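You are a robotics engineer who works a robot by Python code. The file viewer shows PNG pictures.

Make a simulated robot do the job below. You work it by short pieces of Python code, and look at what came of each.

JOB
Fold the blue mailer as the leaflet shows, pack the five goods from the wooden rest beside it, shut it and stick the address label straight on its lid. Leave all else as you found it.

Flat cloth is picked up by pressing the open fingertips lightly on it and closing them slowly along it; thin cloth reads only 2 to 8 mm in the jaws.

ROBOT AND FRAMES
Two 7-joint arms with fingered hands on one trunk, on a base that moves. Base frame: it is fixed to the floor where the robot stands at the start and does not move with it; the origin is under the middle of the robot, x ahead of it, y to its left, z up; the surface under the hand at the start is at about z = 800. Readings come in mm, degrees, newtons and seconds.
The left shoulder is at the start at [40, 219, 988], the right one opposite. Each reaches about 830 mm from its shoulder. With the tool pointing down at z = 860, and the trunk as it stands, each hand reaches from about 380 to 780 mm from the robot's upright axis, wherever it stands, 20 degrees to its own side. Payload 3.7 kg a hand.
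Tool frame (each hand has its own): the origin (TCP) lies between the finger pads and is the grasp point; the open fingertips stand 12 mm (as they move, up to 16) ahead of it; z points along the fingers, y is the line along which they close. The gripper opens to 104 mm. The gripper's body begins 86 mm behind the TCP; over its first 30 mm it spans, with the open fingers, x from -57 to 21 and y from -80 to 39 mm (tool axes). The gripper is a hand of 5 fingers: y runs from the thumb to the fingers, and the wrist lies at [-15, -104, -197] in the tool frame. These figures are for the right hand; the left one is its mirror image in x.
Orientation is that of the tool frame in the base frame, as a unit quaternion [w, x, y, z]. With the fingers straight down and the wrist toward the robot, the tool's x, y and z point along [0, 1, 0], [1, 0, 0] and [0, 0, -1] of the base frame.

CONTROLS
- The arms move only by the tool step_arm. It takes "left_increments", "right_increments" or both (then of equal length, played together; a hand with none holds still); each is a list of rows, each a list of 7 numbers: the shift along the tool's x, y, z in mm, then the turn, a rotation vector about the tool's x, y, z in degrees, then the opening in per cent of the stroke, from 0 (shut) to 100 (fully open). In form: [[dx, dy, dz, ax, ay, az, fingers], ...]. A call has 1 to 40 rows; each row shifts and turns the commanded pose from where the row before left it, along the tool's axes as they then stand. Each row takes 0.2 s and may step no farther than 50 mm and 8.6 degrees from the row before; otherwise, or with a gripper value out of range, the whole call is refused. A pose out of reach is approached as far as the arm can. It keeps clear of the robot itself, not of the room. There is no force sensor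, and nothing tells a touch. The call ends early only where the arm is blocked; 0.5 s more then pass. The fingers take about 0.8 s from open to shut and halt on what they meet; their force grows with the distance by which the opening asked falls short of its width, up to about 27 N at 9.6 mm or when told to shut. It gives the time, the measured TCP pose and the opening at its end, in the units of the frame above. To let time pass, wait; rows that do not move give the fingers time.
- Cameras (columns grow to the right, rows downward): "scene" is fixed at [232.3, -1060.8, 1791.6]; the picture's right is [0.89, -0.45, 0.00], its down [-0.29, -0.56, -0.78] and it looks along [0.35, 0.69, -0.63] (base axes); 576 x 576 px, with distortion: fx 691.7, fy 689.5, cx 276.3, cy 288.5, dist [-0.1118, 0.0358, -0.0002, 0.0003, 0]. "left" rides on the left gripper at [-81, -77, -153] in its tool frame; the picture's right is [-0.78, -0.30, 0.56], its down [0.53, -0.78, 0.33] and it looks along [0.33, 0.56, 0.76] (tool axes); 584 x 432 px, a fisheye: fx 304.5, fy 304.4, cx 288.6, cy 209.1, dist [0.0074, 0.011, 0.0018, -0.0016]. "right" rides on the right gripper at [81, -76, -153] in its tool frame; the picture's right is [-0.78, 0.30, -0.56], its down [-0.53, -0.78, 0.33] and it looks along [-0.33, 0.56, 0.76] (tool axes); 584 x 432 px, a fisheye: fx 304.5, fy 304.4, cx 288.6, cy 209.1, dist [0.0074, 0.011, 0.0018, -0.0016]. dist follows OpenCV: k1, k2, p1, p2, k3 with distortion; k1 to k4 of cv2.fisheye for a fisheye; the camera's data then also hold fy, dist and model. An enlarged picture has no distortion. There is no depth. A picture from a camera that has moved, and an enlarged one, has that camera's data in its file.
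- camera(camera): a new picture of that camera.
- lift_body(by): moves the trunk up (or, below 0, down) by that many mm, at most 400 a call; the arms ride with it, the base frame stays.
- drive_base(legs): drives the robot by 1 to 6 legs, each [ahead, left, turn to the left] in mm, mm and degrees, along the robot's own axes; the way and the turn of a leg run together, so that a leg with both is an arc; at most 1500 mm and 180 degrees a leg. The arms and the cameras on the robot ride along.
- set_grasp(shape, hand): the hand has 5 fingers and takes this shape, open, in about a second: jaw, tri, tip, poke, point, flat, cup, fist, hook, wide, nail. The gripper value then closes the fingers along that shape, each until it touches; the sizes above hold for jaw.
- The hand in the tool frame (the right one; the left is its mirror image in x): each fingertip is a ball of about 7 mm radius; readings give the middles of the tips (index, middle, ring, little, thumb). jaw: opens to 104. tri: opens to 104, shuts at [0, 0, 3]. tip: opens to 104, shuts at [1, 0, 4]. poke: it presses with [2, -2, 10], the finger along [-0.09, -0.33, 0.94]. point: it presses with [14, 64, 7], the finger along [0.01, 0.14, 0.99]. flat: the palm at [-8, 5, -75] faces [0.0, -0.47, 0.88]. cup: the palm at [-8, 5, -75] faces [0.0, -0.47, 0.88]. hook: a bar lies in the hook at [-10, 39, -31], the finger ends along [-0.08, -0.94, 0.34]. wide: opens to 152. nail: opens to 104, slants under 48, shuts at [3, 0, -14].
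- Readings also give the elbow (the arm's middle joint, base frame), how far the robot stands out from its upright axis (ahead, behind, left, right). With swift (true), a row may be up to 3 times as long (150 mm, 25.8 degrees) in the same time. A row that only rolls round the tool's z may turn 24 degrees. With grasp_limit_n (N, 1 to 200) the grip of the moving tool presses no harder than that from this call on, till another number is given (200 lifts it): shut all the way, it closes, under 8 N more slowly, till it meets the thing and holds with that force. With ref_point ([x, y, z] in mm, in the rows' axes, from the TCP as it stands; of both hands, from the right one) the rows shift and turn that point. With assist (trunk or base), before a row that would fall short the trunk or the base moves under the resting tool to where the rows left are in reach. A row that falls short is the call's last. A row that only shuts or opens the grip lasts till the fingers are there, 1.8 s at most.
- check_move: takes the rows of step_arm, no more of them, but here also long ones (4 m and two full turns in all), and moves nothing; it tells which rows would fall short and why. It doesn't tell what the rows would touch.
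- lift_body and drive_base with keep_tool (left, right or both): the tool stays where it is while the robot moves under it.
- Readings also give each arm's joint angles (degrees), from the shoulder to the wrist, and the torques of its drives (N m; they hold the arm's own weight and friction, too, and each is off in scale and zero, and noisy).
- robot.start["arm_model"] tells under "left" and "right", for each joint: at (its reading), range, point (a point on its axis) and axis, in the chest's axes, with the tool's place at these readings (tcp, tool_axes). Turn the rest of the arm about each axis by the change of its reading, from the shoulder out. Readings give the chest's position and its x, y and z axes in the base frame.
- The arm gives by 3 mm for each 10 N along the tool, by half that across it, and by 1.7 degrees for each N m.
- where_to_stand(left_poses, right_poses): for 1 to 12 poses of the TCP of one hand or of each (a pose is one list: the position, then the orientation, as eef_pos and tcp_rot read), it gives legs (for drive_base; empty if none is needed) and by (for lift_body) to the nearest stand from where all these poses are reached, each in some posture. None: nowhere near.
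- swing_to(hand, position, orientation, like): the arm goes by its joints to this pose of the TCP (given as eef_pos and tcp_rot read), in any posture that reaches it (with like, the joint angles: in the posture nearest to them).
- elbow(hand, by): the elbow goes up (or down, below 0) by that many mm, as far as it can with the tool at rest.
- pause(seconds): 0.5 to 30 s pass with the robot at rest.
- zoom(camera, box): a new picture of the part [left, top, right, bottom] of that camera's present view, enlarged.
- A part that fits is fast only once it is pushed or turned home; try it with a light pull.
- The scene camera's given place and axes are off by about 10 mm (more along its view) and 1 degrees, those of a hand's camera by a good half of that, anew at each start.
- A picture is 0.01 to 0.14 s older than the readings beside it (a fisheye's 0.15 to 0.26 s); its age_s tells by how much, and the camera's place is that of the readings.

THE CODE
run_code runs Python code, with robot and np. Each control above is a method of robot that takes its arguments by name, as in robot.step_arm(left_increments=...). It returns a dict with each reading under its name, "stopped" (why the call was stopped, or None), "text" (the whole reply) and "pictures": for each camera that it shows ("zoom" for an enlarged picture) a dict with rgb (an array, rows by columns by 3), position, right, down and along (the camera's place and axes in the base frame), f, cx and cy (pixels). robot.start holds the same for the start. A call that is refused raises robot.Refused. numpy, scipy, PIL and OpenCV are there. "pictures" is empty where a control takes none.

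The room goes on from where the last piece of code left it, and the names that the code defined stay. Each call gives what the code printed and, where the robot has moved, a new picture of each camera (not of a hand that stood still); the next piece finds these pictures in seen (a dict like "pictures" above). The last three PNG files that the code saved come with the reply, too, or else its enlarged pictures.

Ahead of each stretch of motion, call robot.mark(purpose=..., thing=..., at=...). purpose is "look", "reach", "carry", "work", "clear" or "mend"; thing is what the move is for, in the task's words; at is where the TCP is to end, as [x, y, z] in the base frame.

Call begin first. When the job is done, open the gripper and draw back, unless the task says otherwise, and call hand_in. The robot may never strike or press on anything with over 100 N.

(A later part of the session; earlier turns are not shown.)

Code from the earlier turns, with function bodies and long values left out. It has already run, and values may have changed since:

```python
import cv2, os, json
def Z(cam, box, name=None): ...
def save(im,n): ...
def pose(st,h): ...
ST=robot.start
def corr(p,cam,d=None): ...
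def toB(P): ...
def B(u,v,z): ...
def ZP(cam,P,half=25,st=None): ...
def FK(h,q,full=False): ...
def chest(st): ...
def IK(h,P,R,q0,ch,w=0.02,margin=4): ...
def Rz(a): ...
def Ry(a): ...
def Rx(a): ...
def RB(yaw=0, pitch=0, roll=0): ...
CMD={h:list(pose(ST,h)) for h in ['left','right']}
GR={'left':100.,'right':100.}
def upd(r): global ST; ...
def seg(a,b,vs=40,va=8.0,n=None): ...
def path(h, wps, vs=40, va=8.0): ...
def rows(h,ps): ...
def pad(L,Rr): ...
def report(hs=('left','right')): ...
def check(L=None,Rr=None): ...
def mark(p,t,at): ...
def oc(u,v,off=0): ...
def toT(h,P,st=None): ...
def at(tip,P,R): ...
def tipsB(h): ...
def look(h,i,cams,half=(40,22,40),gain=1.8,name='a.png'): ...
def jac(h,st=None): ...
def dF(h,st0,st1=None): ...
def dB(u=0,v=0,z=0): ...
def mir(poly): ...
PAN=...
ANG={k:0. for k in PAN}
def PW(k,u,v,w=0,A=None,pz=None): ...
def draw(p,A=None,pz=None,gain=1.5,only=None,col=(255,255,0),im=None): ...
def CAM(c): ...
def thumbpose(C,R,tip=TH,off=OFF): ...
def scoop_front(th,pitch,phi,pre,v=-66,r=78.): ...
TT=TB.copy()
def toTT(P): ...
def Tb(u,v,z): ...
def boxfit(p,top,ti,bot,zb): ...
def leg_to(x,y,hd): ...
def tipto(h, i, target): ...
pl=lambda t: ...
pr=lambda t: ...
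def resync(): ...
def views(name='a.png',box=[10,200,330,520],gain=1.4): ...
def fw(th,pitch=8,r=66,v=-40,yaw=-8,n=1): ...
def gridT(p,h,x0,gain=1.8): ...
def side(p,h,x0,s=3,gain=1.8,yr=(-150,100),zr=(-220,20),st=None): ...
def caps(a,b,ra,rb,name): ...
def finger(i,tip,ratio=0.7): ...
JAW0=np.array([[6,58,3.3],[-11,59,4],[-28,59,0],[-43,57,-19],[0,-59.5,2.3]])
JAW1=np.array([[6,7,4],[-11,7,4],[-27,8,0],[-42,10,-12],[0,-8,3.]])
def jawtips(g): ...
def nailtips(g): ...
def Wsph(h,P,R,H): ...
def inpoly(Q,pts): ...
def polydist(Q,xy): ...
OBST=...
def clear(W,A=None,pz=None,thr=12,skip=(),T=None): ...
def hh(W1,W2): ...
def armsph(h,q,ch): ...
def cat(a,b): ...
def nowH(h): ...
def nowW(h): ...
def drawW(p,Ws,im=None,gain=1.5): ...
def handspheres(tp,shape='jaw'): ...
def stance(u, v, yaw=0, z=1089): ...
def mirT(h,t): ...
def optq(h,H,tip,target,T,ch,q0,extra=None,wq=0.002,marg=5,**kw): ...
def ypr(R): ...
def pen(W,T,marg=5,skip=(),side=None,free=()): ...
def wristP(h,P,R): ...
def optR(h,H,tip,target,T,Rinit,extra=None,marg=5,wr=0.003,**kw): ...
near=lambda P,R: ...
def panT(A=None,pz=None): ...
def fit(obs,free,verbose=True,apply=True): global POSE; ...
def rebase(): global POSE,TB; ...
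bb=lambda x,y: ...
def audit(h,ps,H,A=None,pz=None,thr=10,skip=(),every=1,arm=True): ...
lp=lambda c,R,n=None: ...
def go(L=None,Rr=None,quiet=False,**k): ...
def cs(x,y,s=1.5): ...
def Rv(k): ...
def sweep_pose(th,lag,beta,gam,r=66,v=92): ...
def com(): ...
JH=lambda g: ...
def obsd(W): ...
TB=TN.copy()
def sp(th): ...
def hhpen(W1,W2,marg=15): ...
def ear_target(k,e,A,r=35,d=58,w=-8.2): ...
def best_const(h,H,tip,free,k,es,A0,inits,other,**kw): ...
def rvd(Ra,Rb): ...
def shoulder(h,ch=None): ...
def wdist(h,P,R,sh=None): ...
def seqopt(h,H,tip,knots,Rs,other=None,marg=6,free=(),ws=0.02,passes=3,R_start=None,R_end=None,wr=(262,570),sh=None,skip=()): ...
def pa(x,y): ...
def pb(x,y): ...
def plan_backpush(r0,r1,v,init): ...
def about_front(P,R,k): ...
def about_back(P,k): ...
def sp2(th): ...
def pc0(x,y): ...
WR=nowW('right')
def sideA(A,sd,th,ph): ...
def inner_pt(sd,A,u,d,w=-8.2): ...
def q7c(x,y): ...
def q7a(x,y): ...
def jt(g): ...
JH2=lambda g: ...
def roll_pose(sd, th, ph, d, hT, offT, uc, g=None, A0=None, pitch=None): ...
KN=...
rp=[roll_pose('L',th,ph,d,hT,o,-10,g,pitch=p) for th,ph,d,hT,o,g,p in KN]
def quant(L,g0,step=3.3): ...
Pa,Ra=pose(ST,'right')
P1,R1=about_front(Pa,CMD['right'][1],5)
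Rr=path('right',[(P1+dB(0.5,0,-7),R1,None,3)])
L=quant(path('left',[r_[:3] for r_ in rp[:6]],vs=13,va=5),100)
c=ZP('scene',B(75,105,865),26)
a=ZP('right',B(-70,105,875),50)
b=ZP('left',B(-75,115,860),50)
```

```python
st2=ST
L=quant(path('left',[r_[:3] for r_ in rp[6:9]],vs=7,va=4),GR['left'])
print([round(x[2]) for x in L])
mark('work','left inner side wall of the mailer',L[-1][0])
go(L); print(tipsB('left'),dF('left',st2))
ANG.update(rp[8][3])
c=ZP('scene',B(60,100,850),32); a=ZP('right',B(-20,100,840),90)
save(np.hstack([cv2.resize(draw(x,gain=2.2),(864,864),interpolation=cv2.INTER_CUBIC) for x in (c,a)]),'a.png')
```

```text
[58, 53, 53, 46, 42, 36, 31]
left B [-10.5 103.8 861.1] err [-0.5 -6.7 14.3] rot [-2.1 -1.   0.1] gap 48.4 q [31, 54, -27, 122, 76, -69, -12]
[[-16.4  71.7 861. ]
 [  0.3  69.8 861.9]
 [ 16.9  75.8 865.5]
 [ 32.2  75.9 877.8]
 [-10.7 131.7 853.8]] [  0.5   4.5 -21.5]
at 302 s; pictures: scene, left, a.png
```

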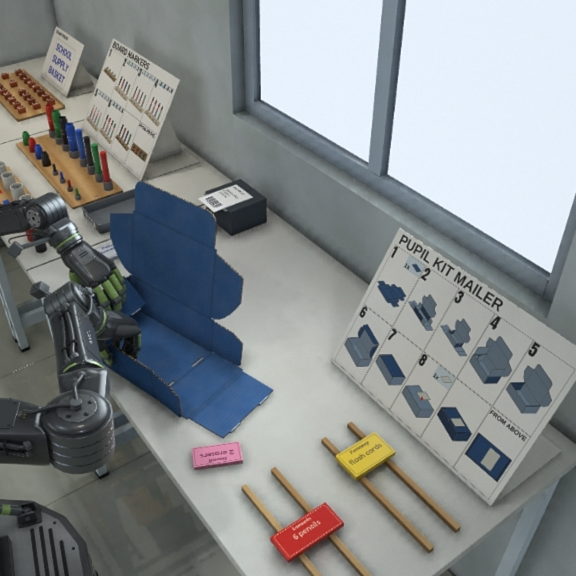

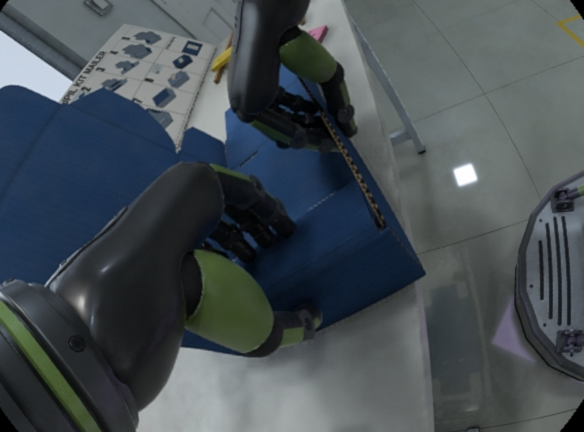

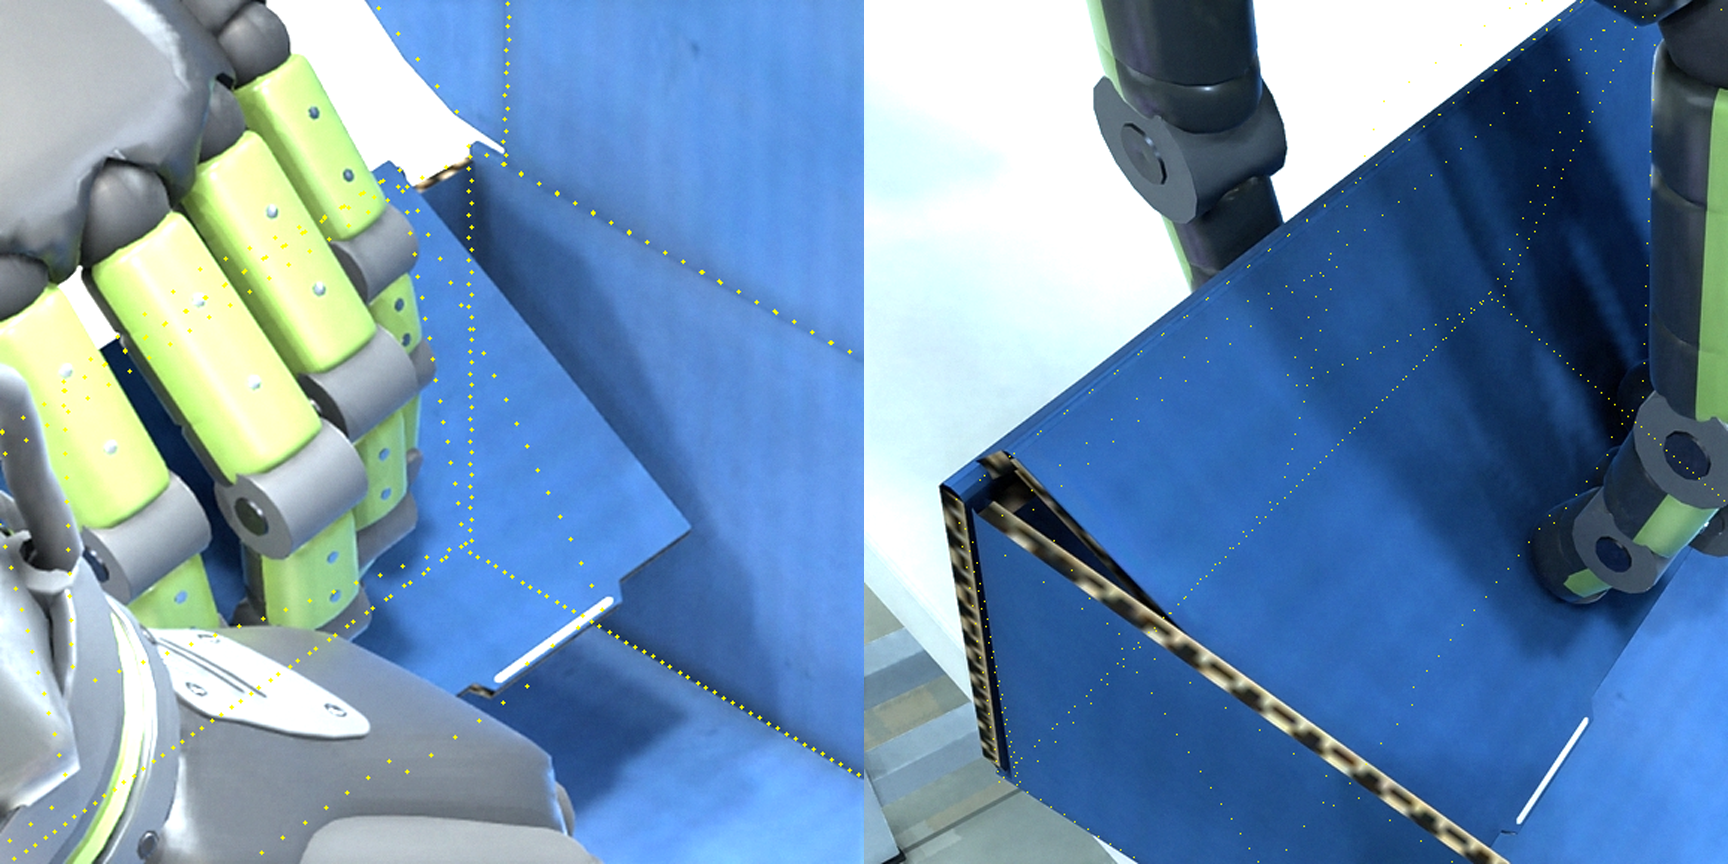

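```python
obs=[(c,pc0(690,528),'iL',(73.6,285.5,-1)),(c,pc0(619,582),'iL',(57,285.5,-1)),(c,pc0(389,162),'oL',(80.5,202.5,0)),(c,pc0(476,143),'back',(158,121)),
(a,pb(944,486),'oL',(-80.5,202.5,-1)),(a,pb(1011,453),'iL',(-77,208.5,-1)),(a,pb(1592,692),'iL',(-27,285.5,-1)),(a,pb(1503,831),'iL',(-57,285.5,-1)),(a,pb(990,762),'oL',(-80.5,123.3,0)),(a,pb(978,513),'front',(-158,121,-1))]
A_,pz_=fit(obs,['back','front','oL','sL','iL','u','v'],apply=False)
a2=ZP('right',B(-75,118,878),22); c2=ZP('scene',B(80,118,878),9); b2=ZP('left',B(-75,118,878),25)
save(np.hstack([cv2.resize(np.clip(x['rgb']*2.2,0,255).astype(np.uint8),(640,640),interpolation=cv2.INTER_CUBIC) for x in (c2,a2,b2)]),'a.png')
```

```text
{'back': 79.1, 'front': 89.8, 'oL': 89.6, 'sL': 36.3, 'iL': 86.8, 'u': 0.8, 'v': 0.8} res [0.8 0.4 1.1 0.9 0.8 0.7 1.3 0.7 2.2 0.5]
at 302 s; pictures: a.png
```

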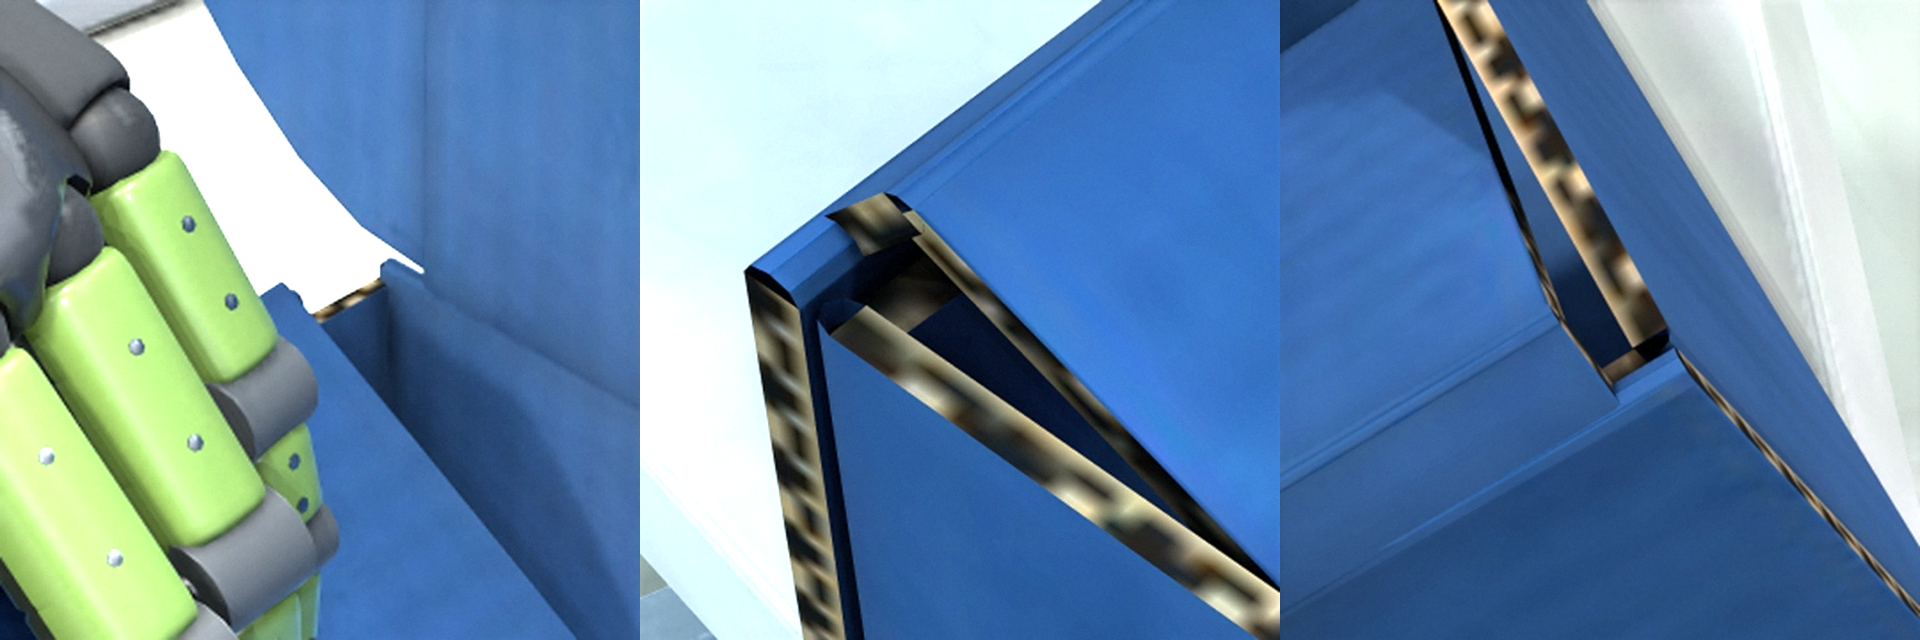

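```python
ANG.update(back=79,front=89.8,oL=89.6,sL=36,iL=87,lid=-1)
for lid in (15,22,28):
    for uc in (-10,-35):
        out=[]
        for th,ph,d,hT,o,g,p in KN[3::2]:
            P,R,g,A=roll_pose('L',th,ph,d,hT,o,uc,g,A0=dict(ANG,back=88,lid=lid),pitch=p)
            W=Wsph('left',P,R,JH2(g)); cc=clear(W,A,thr=60,skip=[k for k in list(PAN)+list(OBST) if k not in('lid','fL','tuck')]); out.append(min([x[2] for x in cc] or [60]))
        print(lid,uc,out,hh(W,nowW('right')))
W=cat(nowW('right'),armsph('right',np.array(ST['right_joint angles']),chest(ST)))
for l in range(20,60,3):
    cc=clear(W,dict(ANG,back=92,lid=l),thr=0,skip=[k for k in list(PAN)+list(OBST) if k not in('lid','fL','fR','tuck')])
    if cc: print('lid meets right hand at',l,cc); break
```

```text
15 -10 [11.8, 12.3, 16.7, 18.8] (72.3, 'index1', 'palm')
15 -35 [36.1, 36.7, 41.0, 42.7] (67.6, 'index1', 'palm')
22 -10 [0.1, 0.9, 7.0, 4.3] (72.3, 'index1', 'palm')
22 -35 [23.6, 24.4, 29.5, 27.9] (67.6, 'index1', 'palm')
28 -10 [-10.1, -9.1, -2.9, -7.4] (72.3, 'index1', 'palm')
28 -35 [12.3, 13.4, 18.2, 15.7] (67.6, 'index1', 'palm')
lid meets right hand at 53 [('tuck', 'wrist', -8.1)]
at 302 s; pictures: none, as the robot has not moved
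```

```python
def thumb_pose(sd,th,hT,offT,uc,pitch,g,ph=80,A0=None):
    s=1 if sd=='L' else -1; A=sideA(A0 or ANG,sd,th,ph)
    Tt=PW('o'+sd,uc,s*(123.3+hT),-8.3-offT,A); R=RB(-90*s,pitch,0); t=jt(g)[4].copy(); t[0]=0
    return Tt-R@t,R,float(g),A
un=[rp[6],rp[5],thumb_pose('L',88,55,2,-10,38,72),thumb_pose('L',76,58,1,-10,45,90),thumb_pose('L',63,60,1,-10,52,100),thumb_pose('L',48,62,2,-10,55,100)]
un[-1][3].update(oL=53)
audit('left',[x[:3] for x in un],JH2,[x[3] for x in un],thr=14)
Ar=sideA(dict(ANG,back=80),'L',54,80); WR=nowW('right')
IT=jt(100)[0]
K=[];AA=[]
print(toB(un[-1][0]+un[-1][1]@mirT('left',IT)))
for tg in (B(10,165,975),B(70,215,1040),B(135,175,1075),B(150,115,1068)):
    K.append((tg,panT(Ar))); AA.append(Ar)
for bk,ld,tk in ((80,-5,0),(86,6,1),(91,16,2),(92,29,3),(92,42,4)):
    A=dict(Ar,back=bk,lid=ld,tuck=tk); tg=PW('tuck',313.7+30,88,-8.2,A)
    if ld<0: A['lid']=-1
    K.append((tg,panT(A))); AA.append(A)
pl,cs_=seqopt('left',JH2(100),IT,K,[RB(-90,50,0),RB(-95,45,5)]+[RB(-100,40,10)]*7,WR,free=('indexT','index3'),R_start=un[-1][1],ws=0.03,passes=4,marg=8,wr=(275,560))
print(cs_,[ypr(p[1]) for p in pl])
audit('left',pl,JH2(100),AA,thr=16); print(hh(Wsph('left',pl[-1][0],pl[-1][1],JH2(100)),WR))
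```

```text
0 ik 0 [19, 56, -18, 123, 83, -57, -21] [('eFL', 'thumb2', 0.9), ('eBL', 'thumbT', 13.8), ('oL', 'thumb2', 0.8), ('sL', 'thumb1', 12.5), ('iL', 'indexT', -0.1)]
1 ik 0 [9, 55, -9, 123, 90, -50, -31] [('eFL', 'thumb2', 1.8), ('oL', 'thumb2', 1.7), ('sL', 'thumb2', 12.4), ('iL', 'middleT', -0.0)]
2 ik 0 [1, 50, -1, 121, 99, -47, -43] [('eFL', 'thumb2', 3.5), ('oL', 'thumb2', 1.2), ('sL', 'thumb2', 11.4), ('iL', 'middleT', 4.0)]
3 ik 0 [-4, 44, 5, 120, 106, -48, -52] [('oL', 'thumb2', -0.5), ('sL', 'thumb2', 6.6), ('iL', 'indexT', 7.6)]
4 ik 0 [-8, 38, 11, 118, 113, -52, -62] [('oL', 'thumb2', -1.3), ('sL', 'thumb2', 3.3), ('iL', 'thumb2', 8.6)]
5 ik 0 [-11, 35, 15, 116, 118, -56, -68] [('oL', 'thumb2', 4.5), ('sL', 'thumb2', 7.4), ('iL', 'index3', 3.7)]
[-16.  104.2 936.3]
[0.0, 0.0, 0.0, 0.0, 0.0, 3.1, 0.3, 0.0, 0.1] [[-93, 51, 2], [-97, 48, 3], [-101, 45, 4], [-105, 42, 3], [-110, 40, 1], [-120, 39, -3], [-118, 35, -2], [-113, 30, 1], [-101, 30, -3]]
0 ik 0 [1, 29, 32, 111, 112, -83, -57] []
1 ik 0 [17, 44, 30, 93, 119, -92, -55] []
2 ik 0 [43, 44, 12, 73, 111, -98, -58] []
3 ik 0 [54, 38, 2, 64, 105, -99, -62] [('tuck', 'indexT', 12.9)]
4 ik 0 [61, 35, -3, 55, 103, -102, -65] [('tuck', 'indexT', 13.1)]
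5 ik 0 [58, 34, -3, 63, 109, -108, -56] [('tuck', 'indexT', 0.2)]
6 ik 0 [48, 36, 0, 85, 110, -103, -45] [('tuck', 'indexT', 0.2)]
7 ik 0 [39, 38, 4, 104, 106, -98, -36] [('fL', 'thumbT', 7.8), ('tuck', 'indexT', 0.2)]
8 ik 0 [24, 37, 12, 122, 99, -91, -23] [('fL', 'thumb2', 7.8), ('tuck', 'indexT', 0.2)]
(73.3, 'indexT', 'cam')
at 302 s; pictures: none, as the robot has not moved
```

```python
L=quant(path('left',[(un[0][0],un[0][1],52,2)]+[x[:3] for x in un[1:]],vs=18,va=6),GR['left'])
cur=L[-1]
for p in pl[:2]: L+=seg(cur,p,35,7); cur=p
mark('mend','left side wall, eased off its jam',L[-1][0])
go(L)
ANG.update(Ar)
a,b,c=views(box=[20,150,300,430])
```

```text
left B [  83.9  251.9 1000. ] err [ 0.5 -3.2  0.3] rot [-0.  -0.1 -0. ] gap 103.9 q [3, 62, 21, 94, 138, -75, -67]
at 307 s; pictures: scene, left, a.png
```

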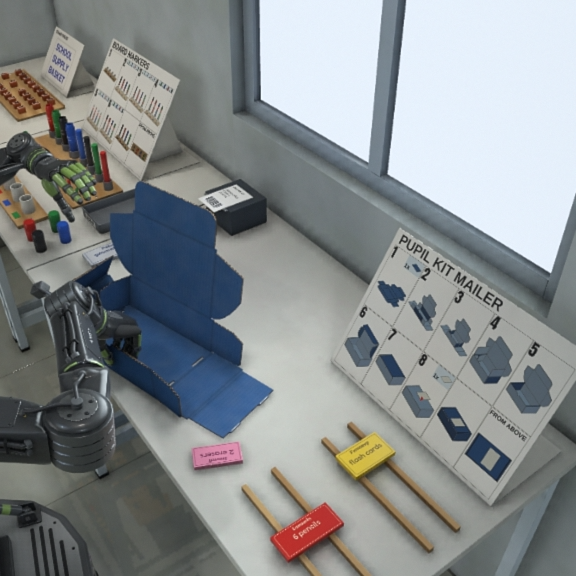

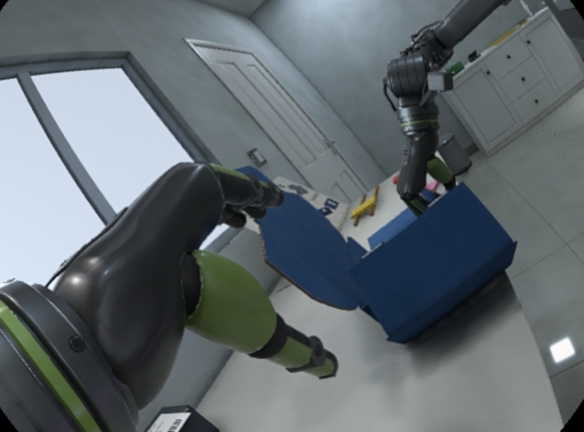

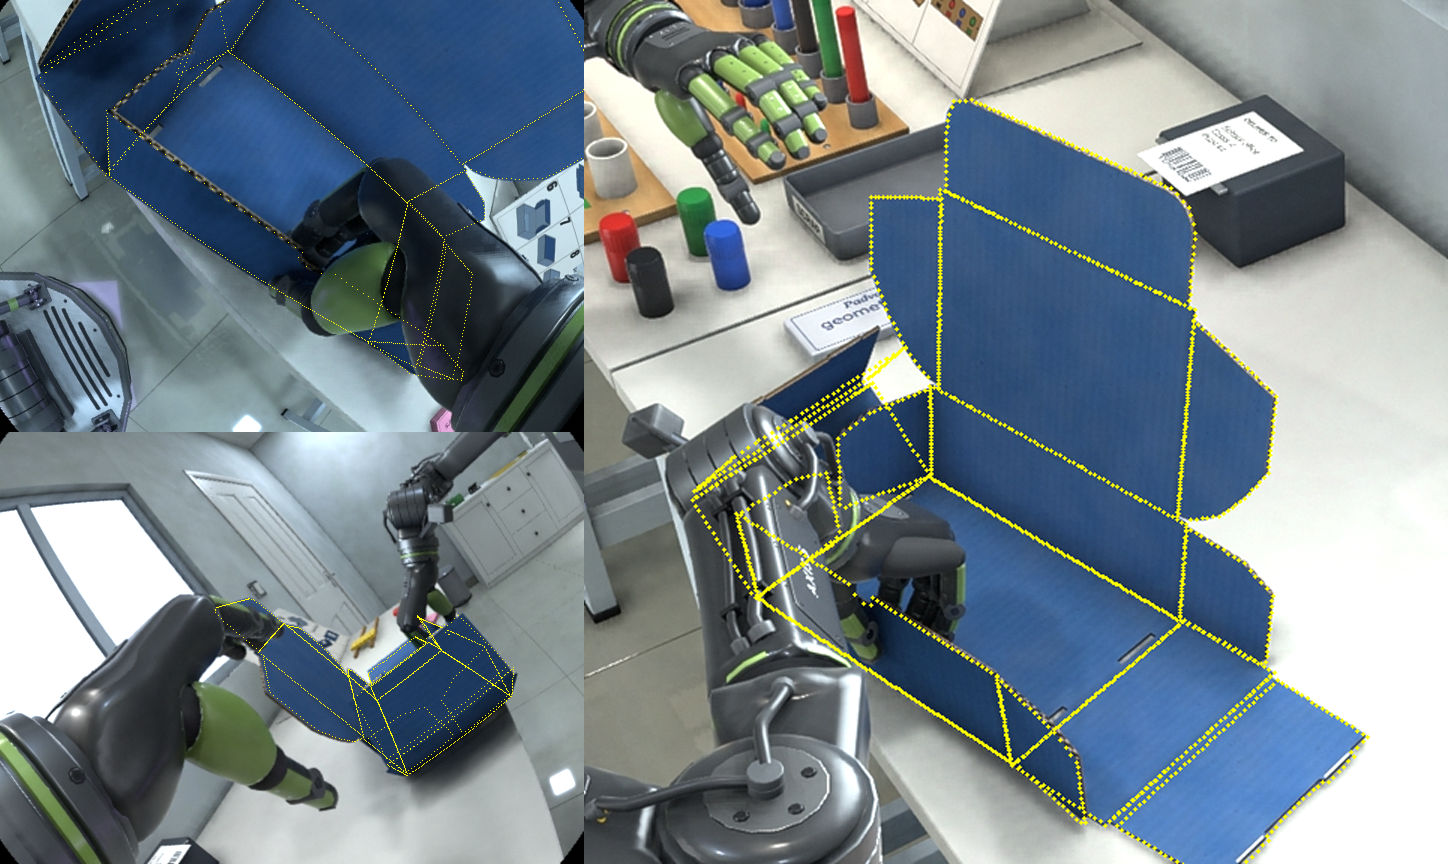

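```python
ANG.update(oL=52,sL=25,iL=38)
L=path('left',[(p[0],p[1],100) for p in pl[2:5]],vs=35)
cur=L[-1]
for p in pl[5:]: L+=seg(cur,p,22,7); cur=p
mark('work','lid of the mailer, tipped forward to keep the back wall upright',L[-1][0])
go(L)
ANG.update(back=92,lid=42,tuck=4)
upd(robot.pause(seconds=10))
a,b,c=views(box=[0,150,300,450])
```

```text
left B [-33.9 136.9 990.1] err [-0.3 -1.2 -1.6] rot [ 0.1 -0.8 -0.3] gap 97.9 q [25, 72, -11, 123, 121, -55, -36]
at 323 s; pictures: scene, left, a.png
```

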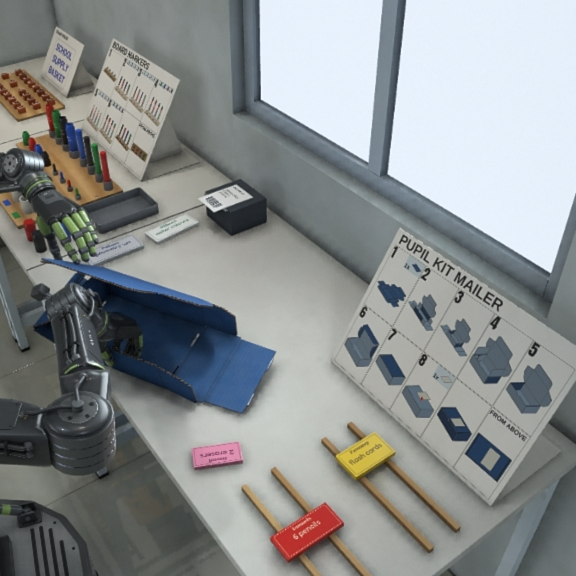

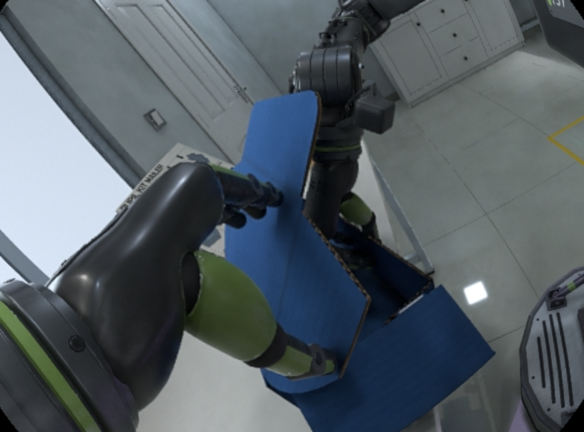

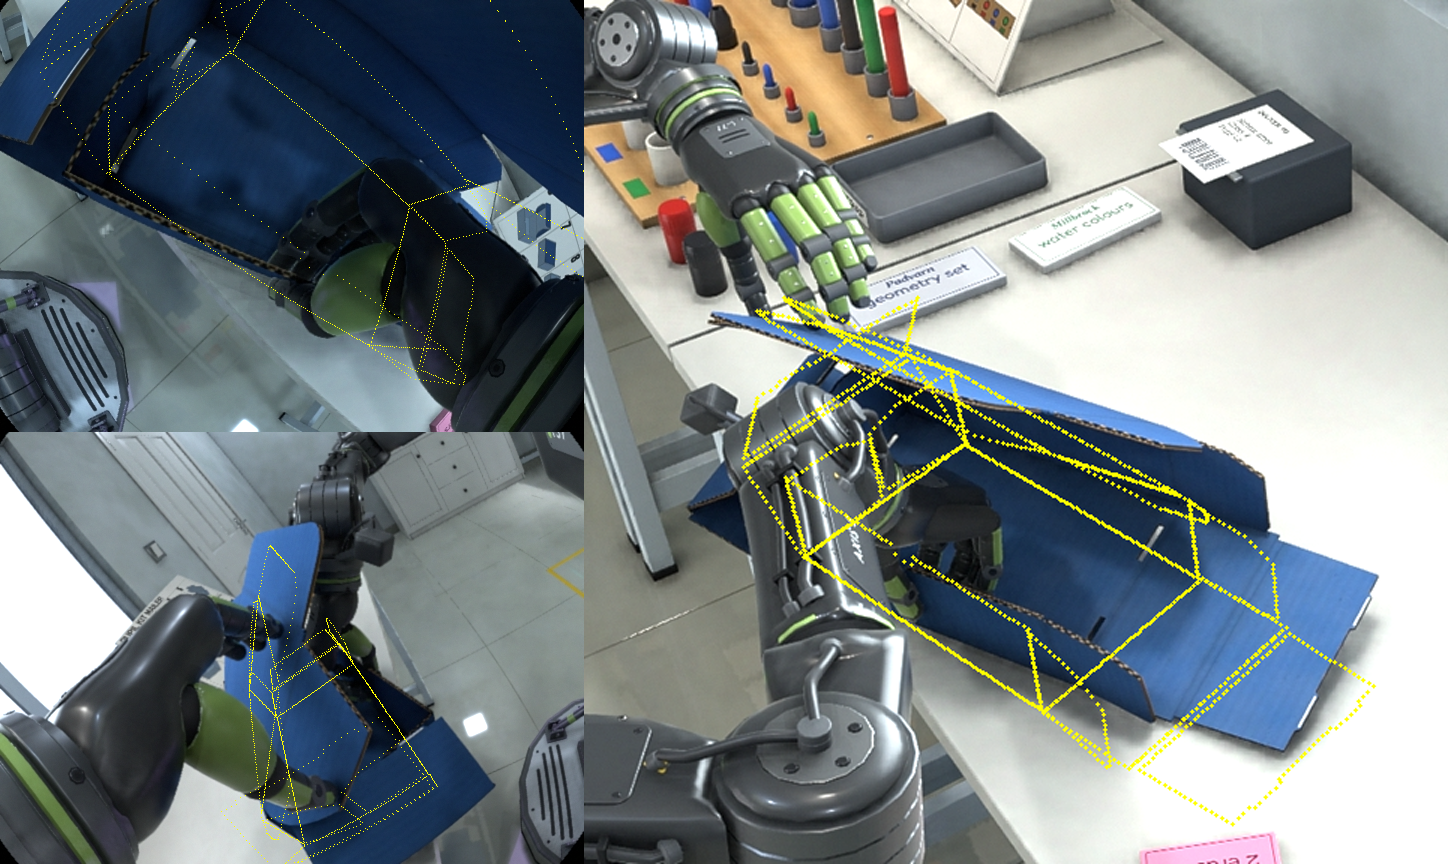

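```python
report(); print(tipsB('right'),tipsB('left'))
obs=[(c,cs(1378,576),'iR',(73.6,-285.5)),(c,cs(1285,750),'iR',(-73.6,-285.5)),(c,cs(1292,533),'oR',(80.5,-202.5)),(c,cs(1176,722),'oR',(-80.5,-202.5)),(c,cs(1153,543),'floor',(42,-117.4)),(c,cs(1096,629),'floor',(-42,-117.4)),
(a,(184,54),'floor',(42,117.4)),(a,(126,152),'floor',(-42,117.4)),(a,(67,174),'front',(-158,121)),(c,cs(1264,471),'eBR',(140,-196)),(c,cs(1145,680),'eFR',(-140,-196)),
(b,bb(370,730),'fL',(282.5,182)),(b,bb(303,640),'lid',(313.7,113)),(c,cs(714,315),'tuck',(380,102))]
A_,pz_=fit(obs,['back','front','lid','oR','u','v','yaw','z','pitch','roll'],apply=False)
save(np.hstack([np.vstack([draw(a,A_,pz_,gain=2),draw(b,A_,pz_,gain=1.6)]),cv2.resize(draw(c,A_,pz_,gain=1.5),(864,864),interpolation=cv2.INTER_CUBIC)]),'a.png')
```

```text
left B [-34.2 137.4 989. ] err [-0.6 -0.7 -2.7] rot [ 0.7 -0.5 -0.1] gap 94.7 q [25, 72, -11, 123, 121, -55, -35]
right B [-73.9  -7.5 834.9] err [ 0.8 -2.1  5.5] rot [-0.3 -0.8  0.7] gap 1.8 q [84, 21, -93, 111, 57, -68, 60]
[[-73.6   0.  833.1]
 [-70.1 -15.2 831.6]
 [-66.3 -35.  833.6]
 [-66.3 -49.4 845.1]
 [-85.1  -8.8 832.6]] [[ -49.    87.4 1014.6]
 [ -33.2   82.1 1012.5]
 [ -14.8   80.3 1016.9]
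 [   2.1   88.8 1031.1]
 [ -26.6  187.4  959.6]]
{'back': 80.6, 'front': 92.5, 'lid': 44.4, 'oR': 0.1, 'u': 4.5, 'v': 16.5, 'yaw': 12.3, 'z': 13.6, 'pitch': -13.8, 'roll': -1.0} res [ 2.9  3.4  7.7  1.4  0.8  4.7  1.9  0.8  0.1  1.5  1.5 13.7  0.7  2.1]
at 323 s; pictures: a.png
```

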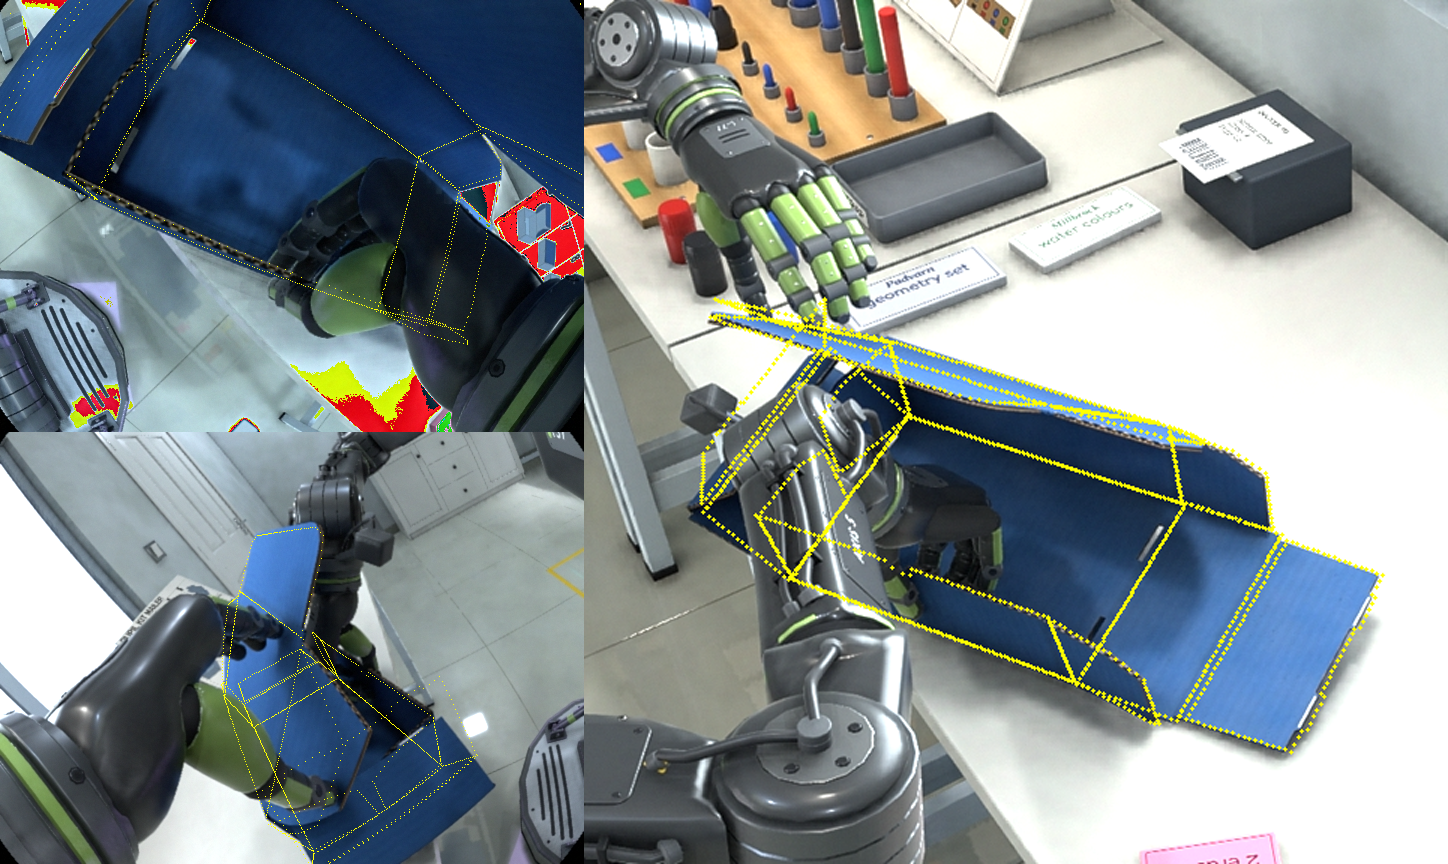

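```python
L=path('left',[(p[0],p[1],100) for p in (pl[7],pl[6])],vs=14,va=4)
mark('mend','lid of the mailer, eased back',L[-1][0])
go(L); report(['right']); print(tipsB('right'))
a=CAM('right'); b=CAM('left'); c=corr(Z('scene',[0,150,300,450]),'scene')
def comp(a,b,c,A=None,pz=None,gain=1.5,dr=True):
    f=(lambda p:draw(p,A,pz,gain=gain)) if dr else (lambda p:np.clip(p['rgb']*gain,0,255).astype(np.uint8))
    save(np.hstack([np.vstack([f(a),f(b)]),cv2.resize(f(c),(864,864),interpolation=cv2.INTER_CUBIC)]),'a.png')
comp(a,b,c,dr=False)
```

```text
left B [  59.3  127.7 1028.6] err [ 1.2 -1.7 -0.6] rot [0.3 0.  0.3] gap 98.5 q [52, 52, -21, 87, 126, -87, -52]
right B [-74.1  -5.7 834.5] err [ 0.6 -0.4  5.1] rot [-0.2 -0.5  0.6] gap 0.1 q [84, 21, -93, 110, 57, -68, 61]
[[-73.7   1.8 832.8]
 [-69.5 -17.5 830.9]
 [-66.5 -33.3 833. ]
 [-67.  -47.2 844.6]
 [-84.8  -6.3 833.8]]
at 327 s; pictures: scene, left, a.png
```

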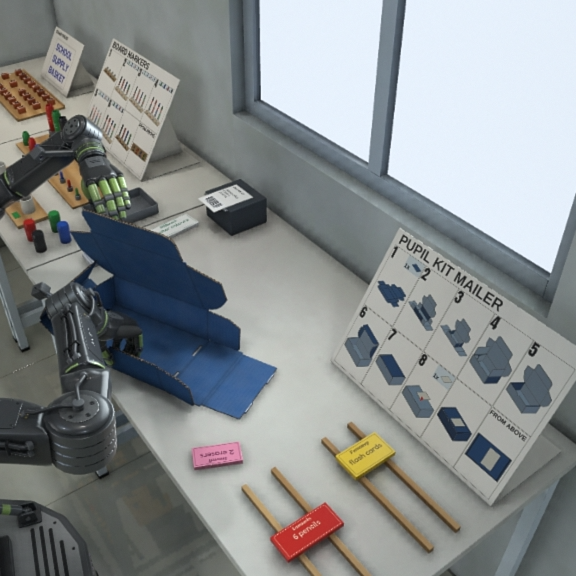

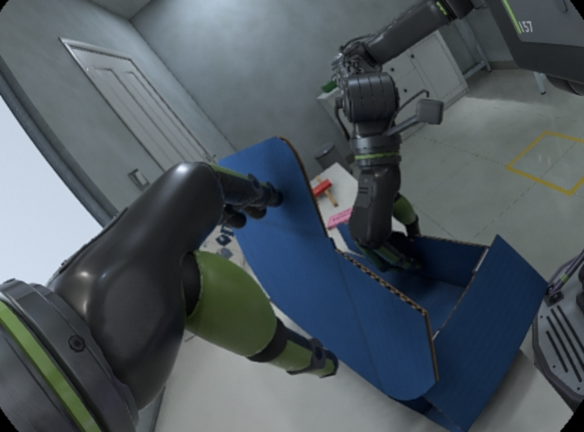

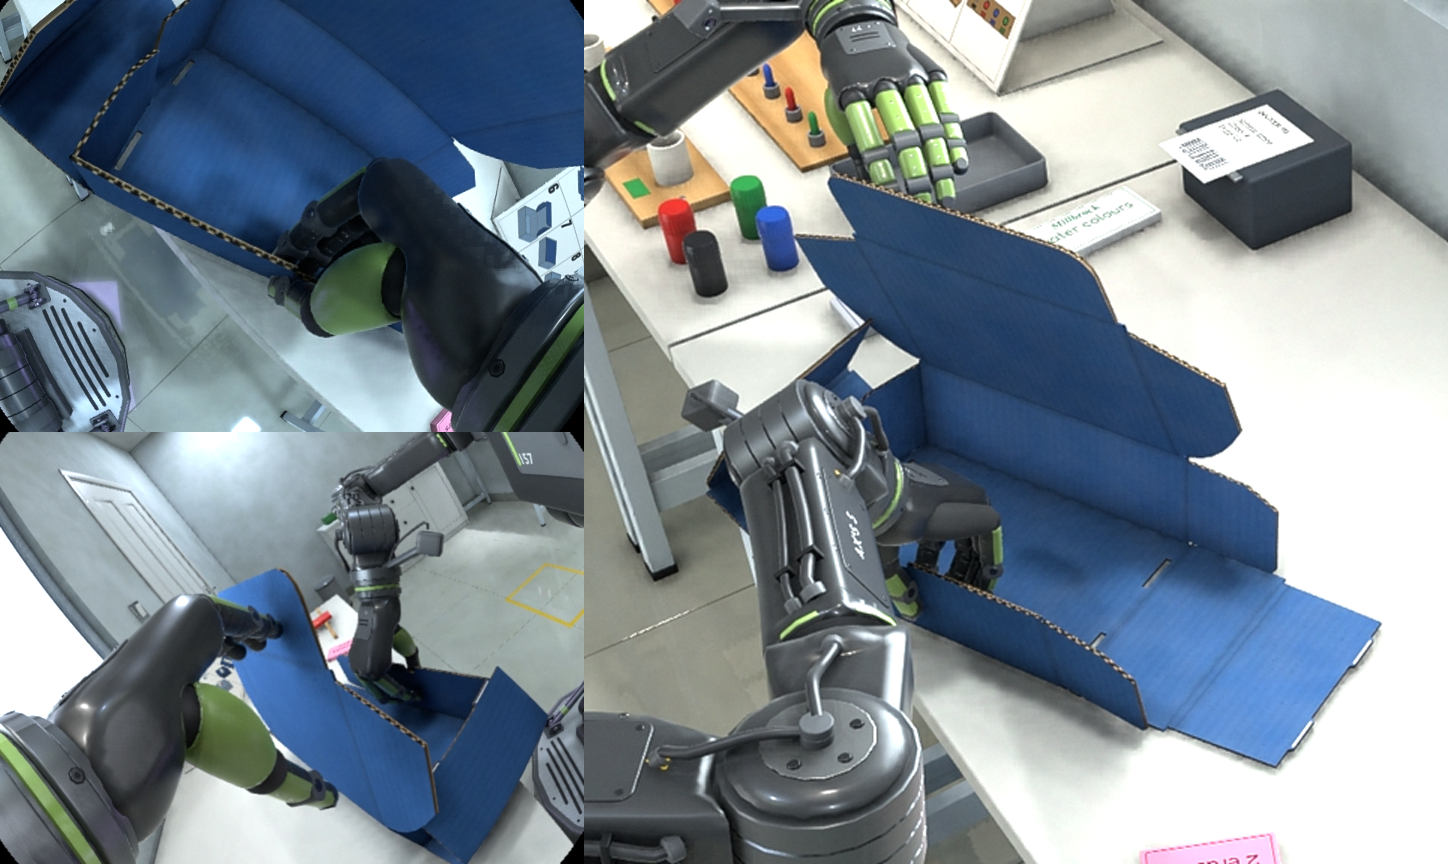

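```python
obs=[(c,cs(1382,624),'iR',(73.6,-285.5)),(c,cs(1278,766),'iR',(-73.6,-285.5)),(c,cs(1285,579),'oR',(80.5,-202.5)),(c,cs(1165,730),'oR',(-80.5,-202.5)),(c,cs(1157,573),'floor',(42,-117.4)),(c,cs(1193,544),'floor',(79.5,-122)),
(a,(183,72),'floor',(42,117.4)),(a,(128,150),'floor',(-42,117.4)),(a,(74,158),'front',(-158,121)),(c,cs(1278,512),'eBR',(140,-196)),(c,cs(1137,682),'eFR',(-140,-196)),(c,cs(1189,459),'back',(158,-121)),(c,cs(919,361),'back',(158,116)),
(b,bb(428,743),'fL',(282.5,182)),(b,bb(337,684),'lid',(313.7,113)),(c,cs(1126,325),'lid',(313.7,-113)),(c,cs(797,237),'fL',(282.5,182)),(c,cs(1226,385),'fR',(282.5,-182)),(c,cs(855,237),'lid',(313.7,113)),(c,cs(830,180),'tuck',(382,98)),(b,bb(280,569),'tuck',(386.5,88)),
(c,cs(870,323),'iL',(73.6,285.5)),(b,bb(499,667),'iL',(-73.6,285.5)),(c,cs(707,493),'oL',(-80.5,202.5)),(b,bb(548,712),'oL',(-80.5,202.5))]
ANG.update(back=83,lid=25)
A_,pz_=fit(obs,['back','front','lid','fL','tuck','oL','tL','eBR','eFR','u','v','yaw'],apply=True)
comp(a,b,c)
print(clear(nowW('left'),thr=10))
```

```text
{'back': 82.6, 'front': 82.8, 'lid': 25.7, 'fL': 0.8, 'tuck': 3.2, 'oL': 36.1, 'tL': 86.2, 'eBR': 2.2, 'eFR': -7.0, 'u': 3.6, 'v': 13.3, 'yaw': 9.7} res [0.6 1.5 0.6 0.4 0.8 1.9 1.1 1.  1.7 0.  0.  1.9 4.7 1.2 7.8 0.6 2.7 1.  2.3 0.3 2.1 3.1 1.2 1.6 4.7]
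[('tuck', 'indexT', 3.0)]
at 327 s; pictures: a.png
```

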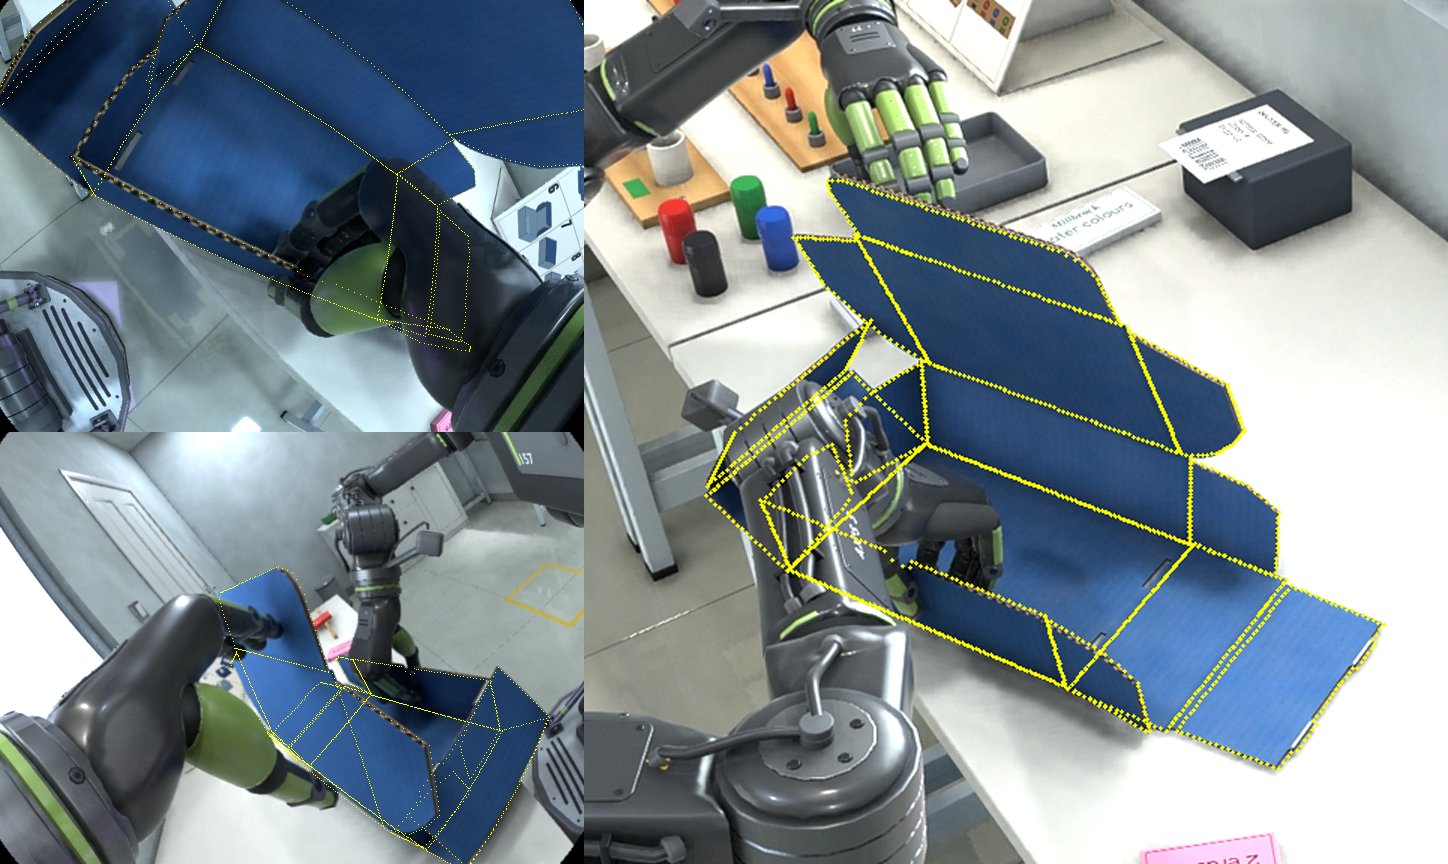

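```python
rebase(); WR=nowW('right')
print(toTT(B(0,0,800)),np.degrees(np.arctan2(*(TT[:3,:3].T@TB[:3,0])[[1,0]])),ypr(CMD['right'][1]),ypr(CMD['left'][1])); print(tipsB('right'),tipsB('left'),toB(shoulder('left')))
def ppc(A,ka,kb,pz=None):
    # clearance of panel ka's outline from panel kb
    T=panT(A,pz); Q=np.array(PAN[ka][3]+[PAN[ka][3][0]],float)
    pts=np.concatenate([np.linspace(Q[i],Q[i+1],max(2,int(np.linalg.norm(Q[i+1]-Q[i])/2))) for i in range(len(Q)-1)])
    W=np.c_[pts,np.zeros(len(pts))]@T[ka][:3,:3].T+T[ka][:3,3]; X=(W-T[kb][:3,3])@T[kb][:3,:3]
    return round(float(np.hypot(polydist(PAN[kb][3],X[:,:2]),X[:,2]).min()-2),1)
LOW=[(36,86),(36,98),(38,108),(46,108),(56,106),(68,103),(80,99),(90,98)]
for th,ph in LOW:
    A=sideA(dict(ANG,back=83,lid=26,eBL=81),'L',th,ph)
    print(th,ph,np.round(toB(PW('iL',0,285.5,0,A))),[min(ppc(A,'iL',k),ppc(A,k,'iL')) for k in ('fL','lid','eBL','eFL')])
```

```text
[-92.8  20.8 800. ] 26.450087534039923 [-7, -6, 2] [-127, 35, -2]
[[-78.1   1.6 832.8]
 [-77.3 -18.  830.9]
 [-77.  -34.1 833. ]
 [-79.7 -47.8 844.6]
 [-90.4  -4.4 833.8]] [[  39.4   66.4 1059.9]
 [  52.5   55.3 1057.5]
 [  68.5   46.2 1062. ]
 [  88.1   47.8 1075.2]
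 [ 102.3  141.8  992.8]] [-246.7  375.7 1091.8]
36 86 [  0. 148. 919.] [-0.8, 32.8, 35.3, 40.3]
36 98 [  0. 134. 909.] [2.5, 20.0, 22.9, 27.1]
38 108 [  0. 122. 899.] [6.0, 9.9, 10.4, 13.6]
46 108 [  0. 108. 898.] [7.0, 6.5, 5.5, 8.0]
56 106 [  0.  92. 897.] [8.2, 7.0, 2.8, 4.5]
68 103 [  0.  74. 892.] [8.7, 8.5, 1.7, 2.5]
80 99 [ -0.  56. 885.] [7.7, 8.6, 2.4, 2.3]
90 98 [ -0.  43. 874.] [7.6, 8.2, 5.5, 3.9]
at 327 s; pictures: none, as the robot has not moved
```

```python
ANG.update(eBL=81,eFL=88)
A0=dict(ANG,back=83,lid=26,front=88)
KN=[(36,88,52,58,3),(38,103,52,58,2),(46,104,51,58,1.5),(56,102,50,58,1.5),(68,98,50,57,1.5),(80,95,50,55,2),(89,97,50,52,2.3),(90,115,50,47,2.3),(90,128,50,43,2.3),(90,140,50,40,2.3),(90,153,50,36,2.2),(90,166,50,31,2),(90,178,50,29,1)]
rp=[roll_pose('L',th,ph,d,hT,o,-35,A0=A0) for th,ph,d,hT,o in KN]
print([(ypr(r_[1])[1],round(r_[2]),round(wdist('left',r_[0],r_[1]))) for r_ in rp])
R0_=rp[0][1]; pre=(rp[0][0]-R0_[:,2]*45+dB(0,0,6),R0_,85.)
pre2=(rp[0][0]-R0_[:,2]*4+dB(0,0,3),R0_,70.)
Pc,Rc=CMD['left']
L=path('left',[(Pc+dB(14,22,4),None,100,2),(B(95,235,1035),RB(-118,40,0),100),(B(35,280,965),RB(-102,55,0),100),pre,pre2],vs=38,va=7.5)
print(len(L)); audit('left',L,JH2,dict(ANG),thr=22)
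audit('left',[r_[:3] for r_ in rp],JH2,[r_[3] for r_ in rp],thr=22,skip=('eFL','eBL','sL','floor'),every=2)
print([hh(Wsph('left',r_[0],r_[1],JH2(r_[2])),WR) for r_ in rp[3::3]])
```

```text
[(82, 59, 377), (69, 54, 341), (61, 52, 314), (53, 52, 289), (45, 53, 270), (36, 55, 259), (28, 56, 258), (19, 51, 262), (13, 45, 266), (8, 39, 271), (5, 30, 275), (4, 20, 275), (1, 10, 277)]
14
0 ik 0 [52, 53, -20, 85, 128, -89, -54] [('tuck', 'indexT', 10.0)]
1 ik 0 [52, 54, -19, 84, 129, -90, -54] [('tuck', 'indexT', 17.2)]
2 ik 0 [43, 60, -13, 88, 133, -88, -56] []
3 ik 0 [32, 65, -3, 90, 137, -87, -58] []
4 ik 0 [18, 66, 12, 92, 139, -88, -59] []
5 ik 0 [2, 56, 31, 100, 134, -86, -56] []
6 ik 0 [-8, 46, 42, 107, 132, -85, -56] []
7 ik 0 [-15, 36, 49, 112, 131, -84, -58] []
8 ik 0 [-17, 26, 48, 115, 130, -82, -63] []
9 ik 0 [-18, 17, 46, 116, 130, -81, -70] []
10 ik 0 [-19, 7, 44, 115, 130, -82, -77] []
11 ik 0 [-20, -1, 42, 113, 131, -84, -85] []
12 ik 0 [-19, -3, 40, 113, 128, -83, -87] [('oL', 'thumb2', 19.7), ('sL', 'thumb2', 19.7)]
13 ik 0 [-17, -4, 37, 112, 126, -82, -88] [('oL', 'thumb2', 7.1), ('sL', 'thumb2', 11.0), ('iL', 'middleT', 6.7), ('table', 'thumbT', 18.6)]
0 ik 0 [-21, 2, 31, 111, 131, -75, -94] [('oL', 'thumb2', 2.1), ('iL', 'middleT', -0.0), ('table', 'thumbT', 19.9)]
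2 ik 0 [-24, 12, 28, 126, 112, -62, -74] [('oL', 'thumb2', -0.4), ('iL', 'middleT', -0.0)]
4 ik 0 [-18, 23, 22, 135, 88, -59, -46] [('oL', 'thumb2', 0.2), ('iL', 'middleT', -0.0)]
6 ik 0 [-2, 29, 9, 138, 67, -72, -20] [('oL', 'thumb2', 1.3), ('iL', 'middleT', -0.0)]
8 ik 0 [9, 33, -2, 136, 59, -85, -10] [('oL', 'thumb2', 0.2), ('iL', 'indexT', -0.2)]
10 ik 0 [15, 34, -8, 134, 57, -93, -6] [('oL', 'thumb2', -0.3), ('iL', 'indexT', -0.2)]
12 ik 0 [15, 34, -9, 134, 56, -94, -5] [('oL', 'thumb2', -1.2), ('iL', 'indexT', -0.1)]
[(106.5, 'indexT', 'palm'), (57.0, 'indexT', 'index1'), (65.2, 'index2', 'index1'), (74.0, 'index1', 'palm')]
at 327 s; pictures: none, as the robot has not moved
```

```python
Pa,Ra=pose(ST,'right')
Rr=path('right',[(Pa+dB(5,0,-6.5),RB(-3,-4,1),None,5)])
mark('reach','left side wall of the mailer',L[-1][0])
go(L,Rr); print(tipsB('left'),tipsB('right'))
ANG.update(front=88)
a,b,c=views(box=[0,190,260,450])
```

```text
left B [-38.  180.8 866.8] err [-3.  -2.3 -2.3] rot [ 0.1 -0.4 -0.1] gap 74.8 q [-24, 6, 27, 112, 135, -72, -97]
right B [-75.7  -5.7 835.4] err [-1.  -0.1  7.4] rot [-0.1 -0.4  0.1] gap 0.5 q [84, 21, -94, 110, 55, -66, 58]
[[-44.3 171.6 908.7]
 [-26.9 171.1 910.1]
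 [-11.1 174.7 909.8]
 [  3.6 188.4 913.5]
 [-38.6 184.2 822.9]] [[-72.2   0.6 834.3]
 [-73.1 -18.5 832.3]
 [-73.5 -33.  836.1]
 [-75.8 -49.3 847.9]
 [-85.1  -5.3 834.2]]
at 331 s; pictures: scene, right, left, a.png
```

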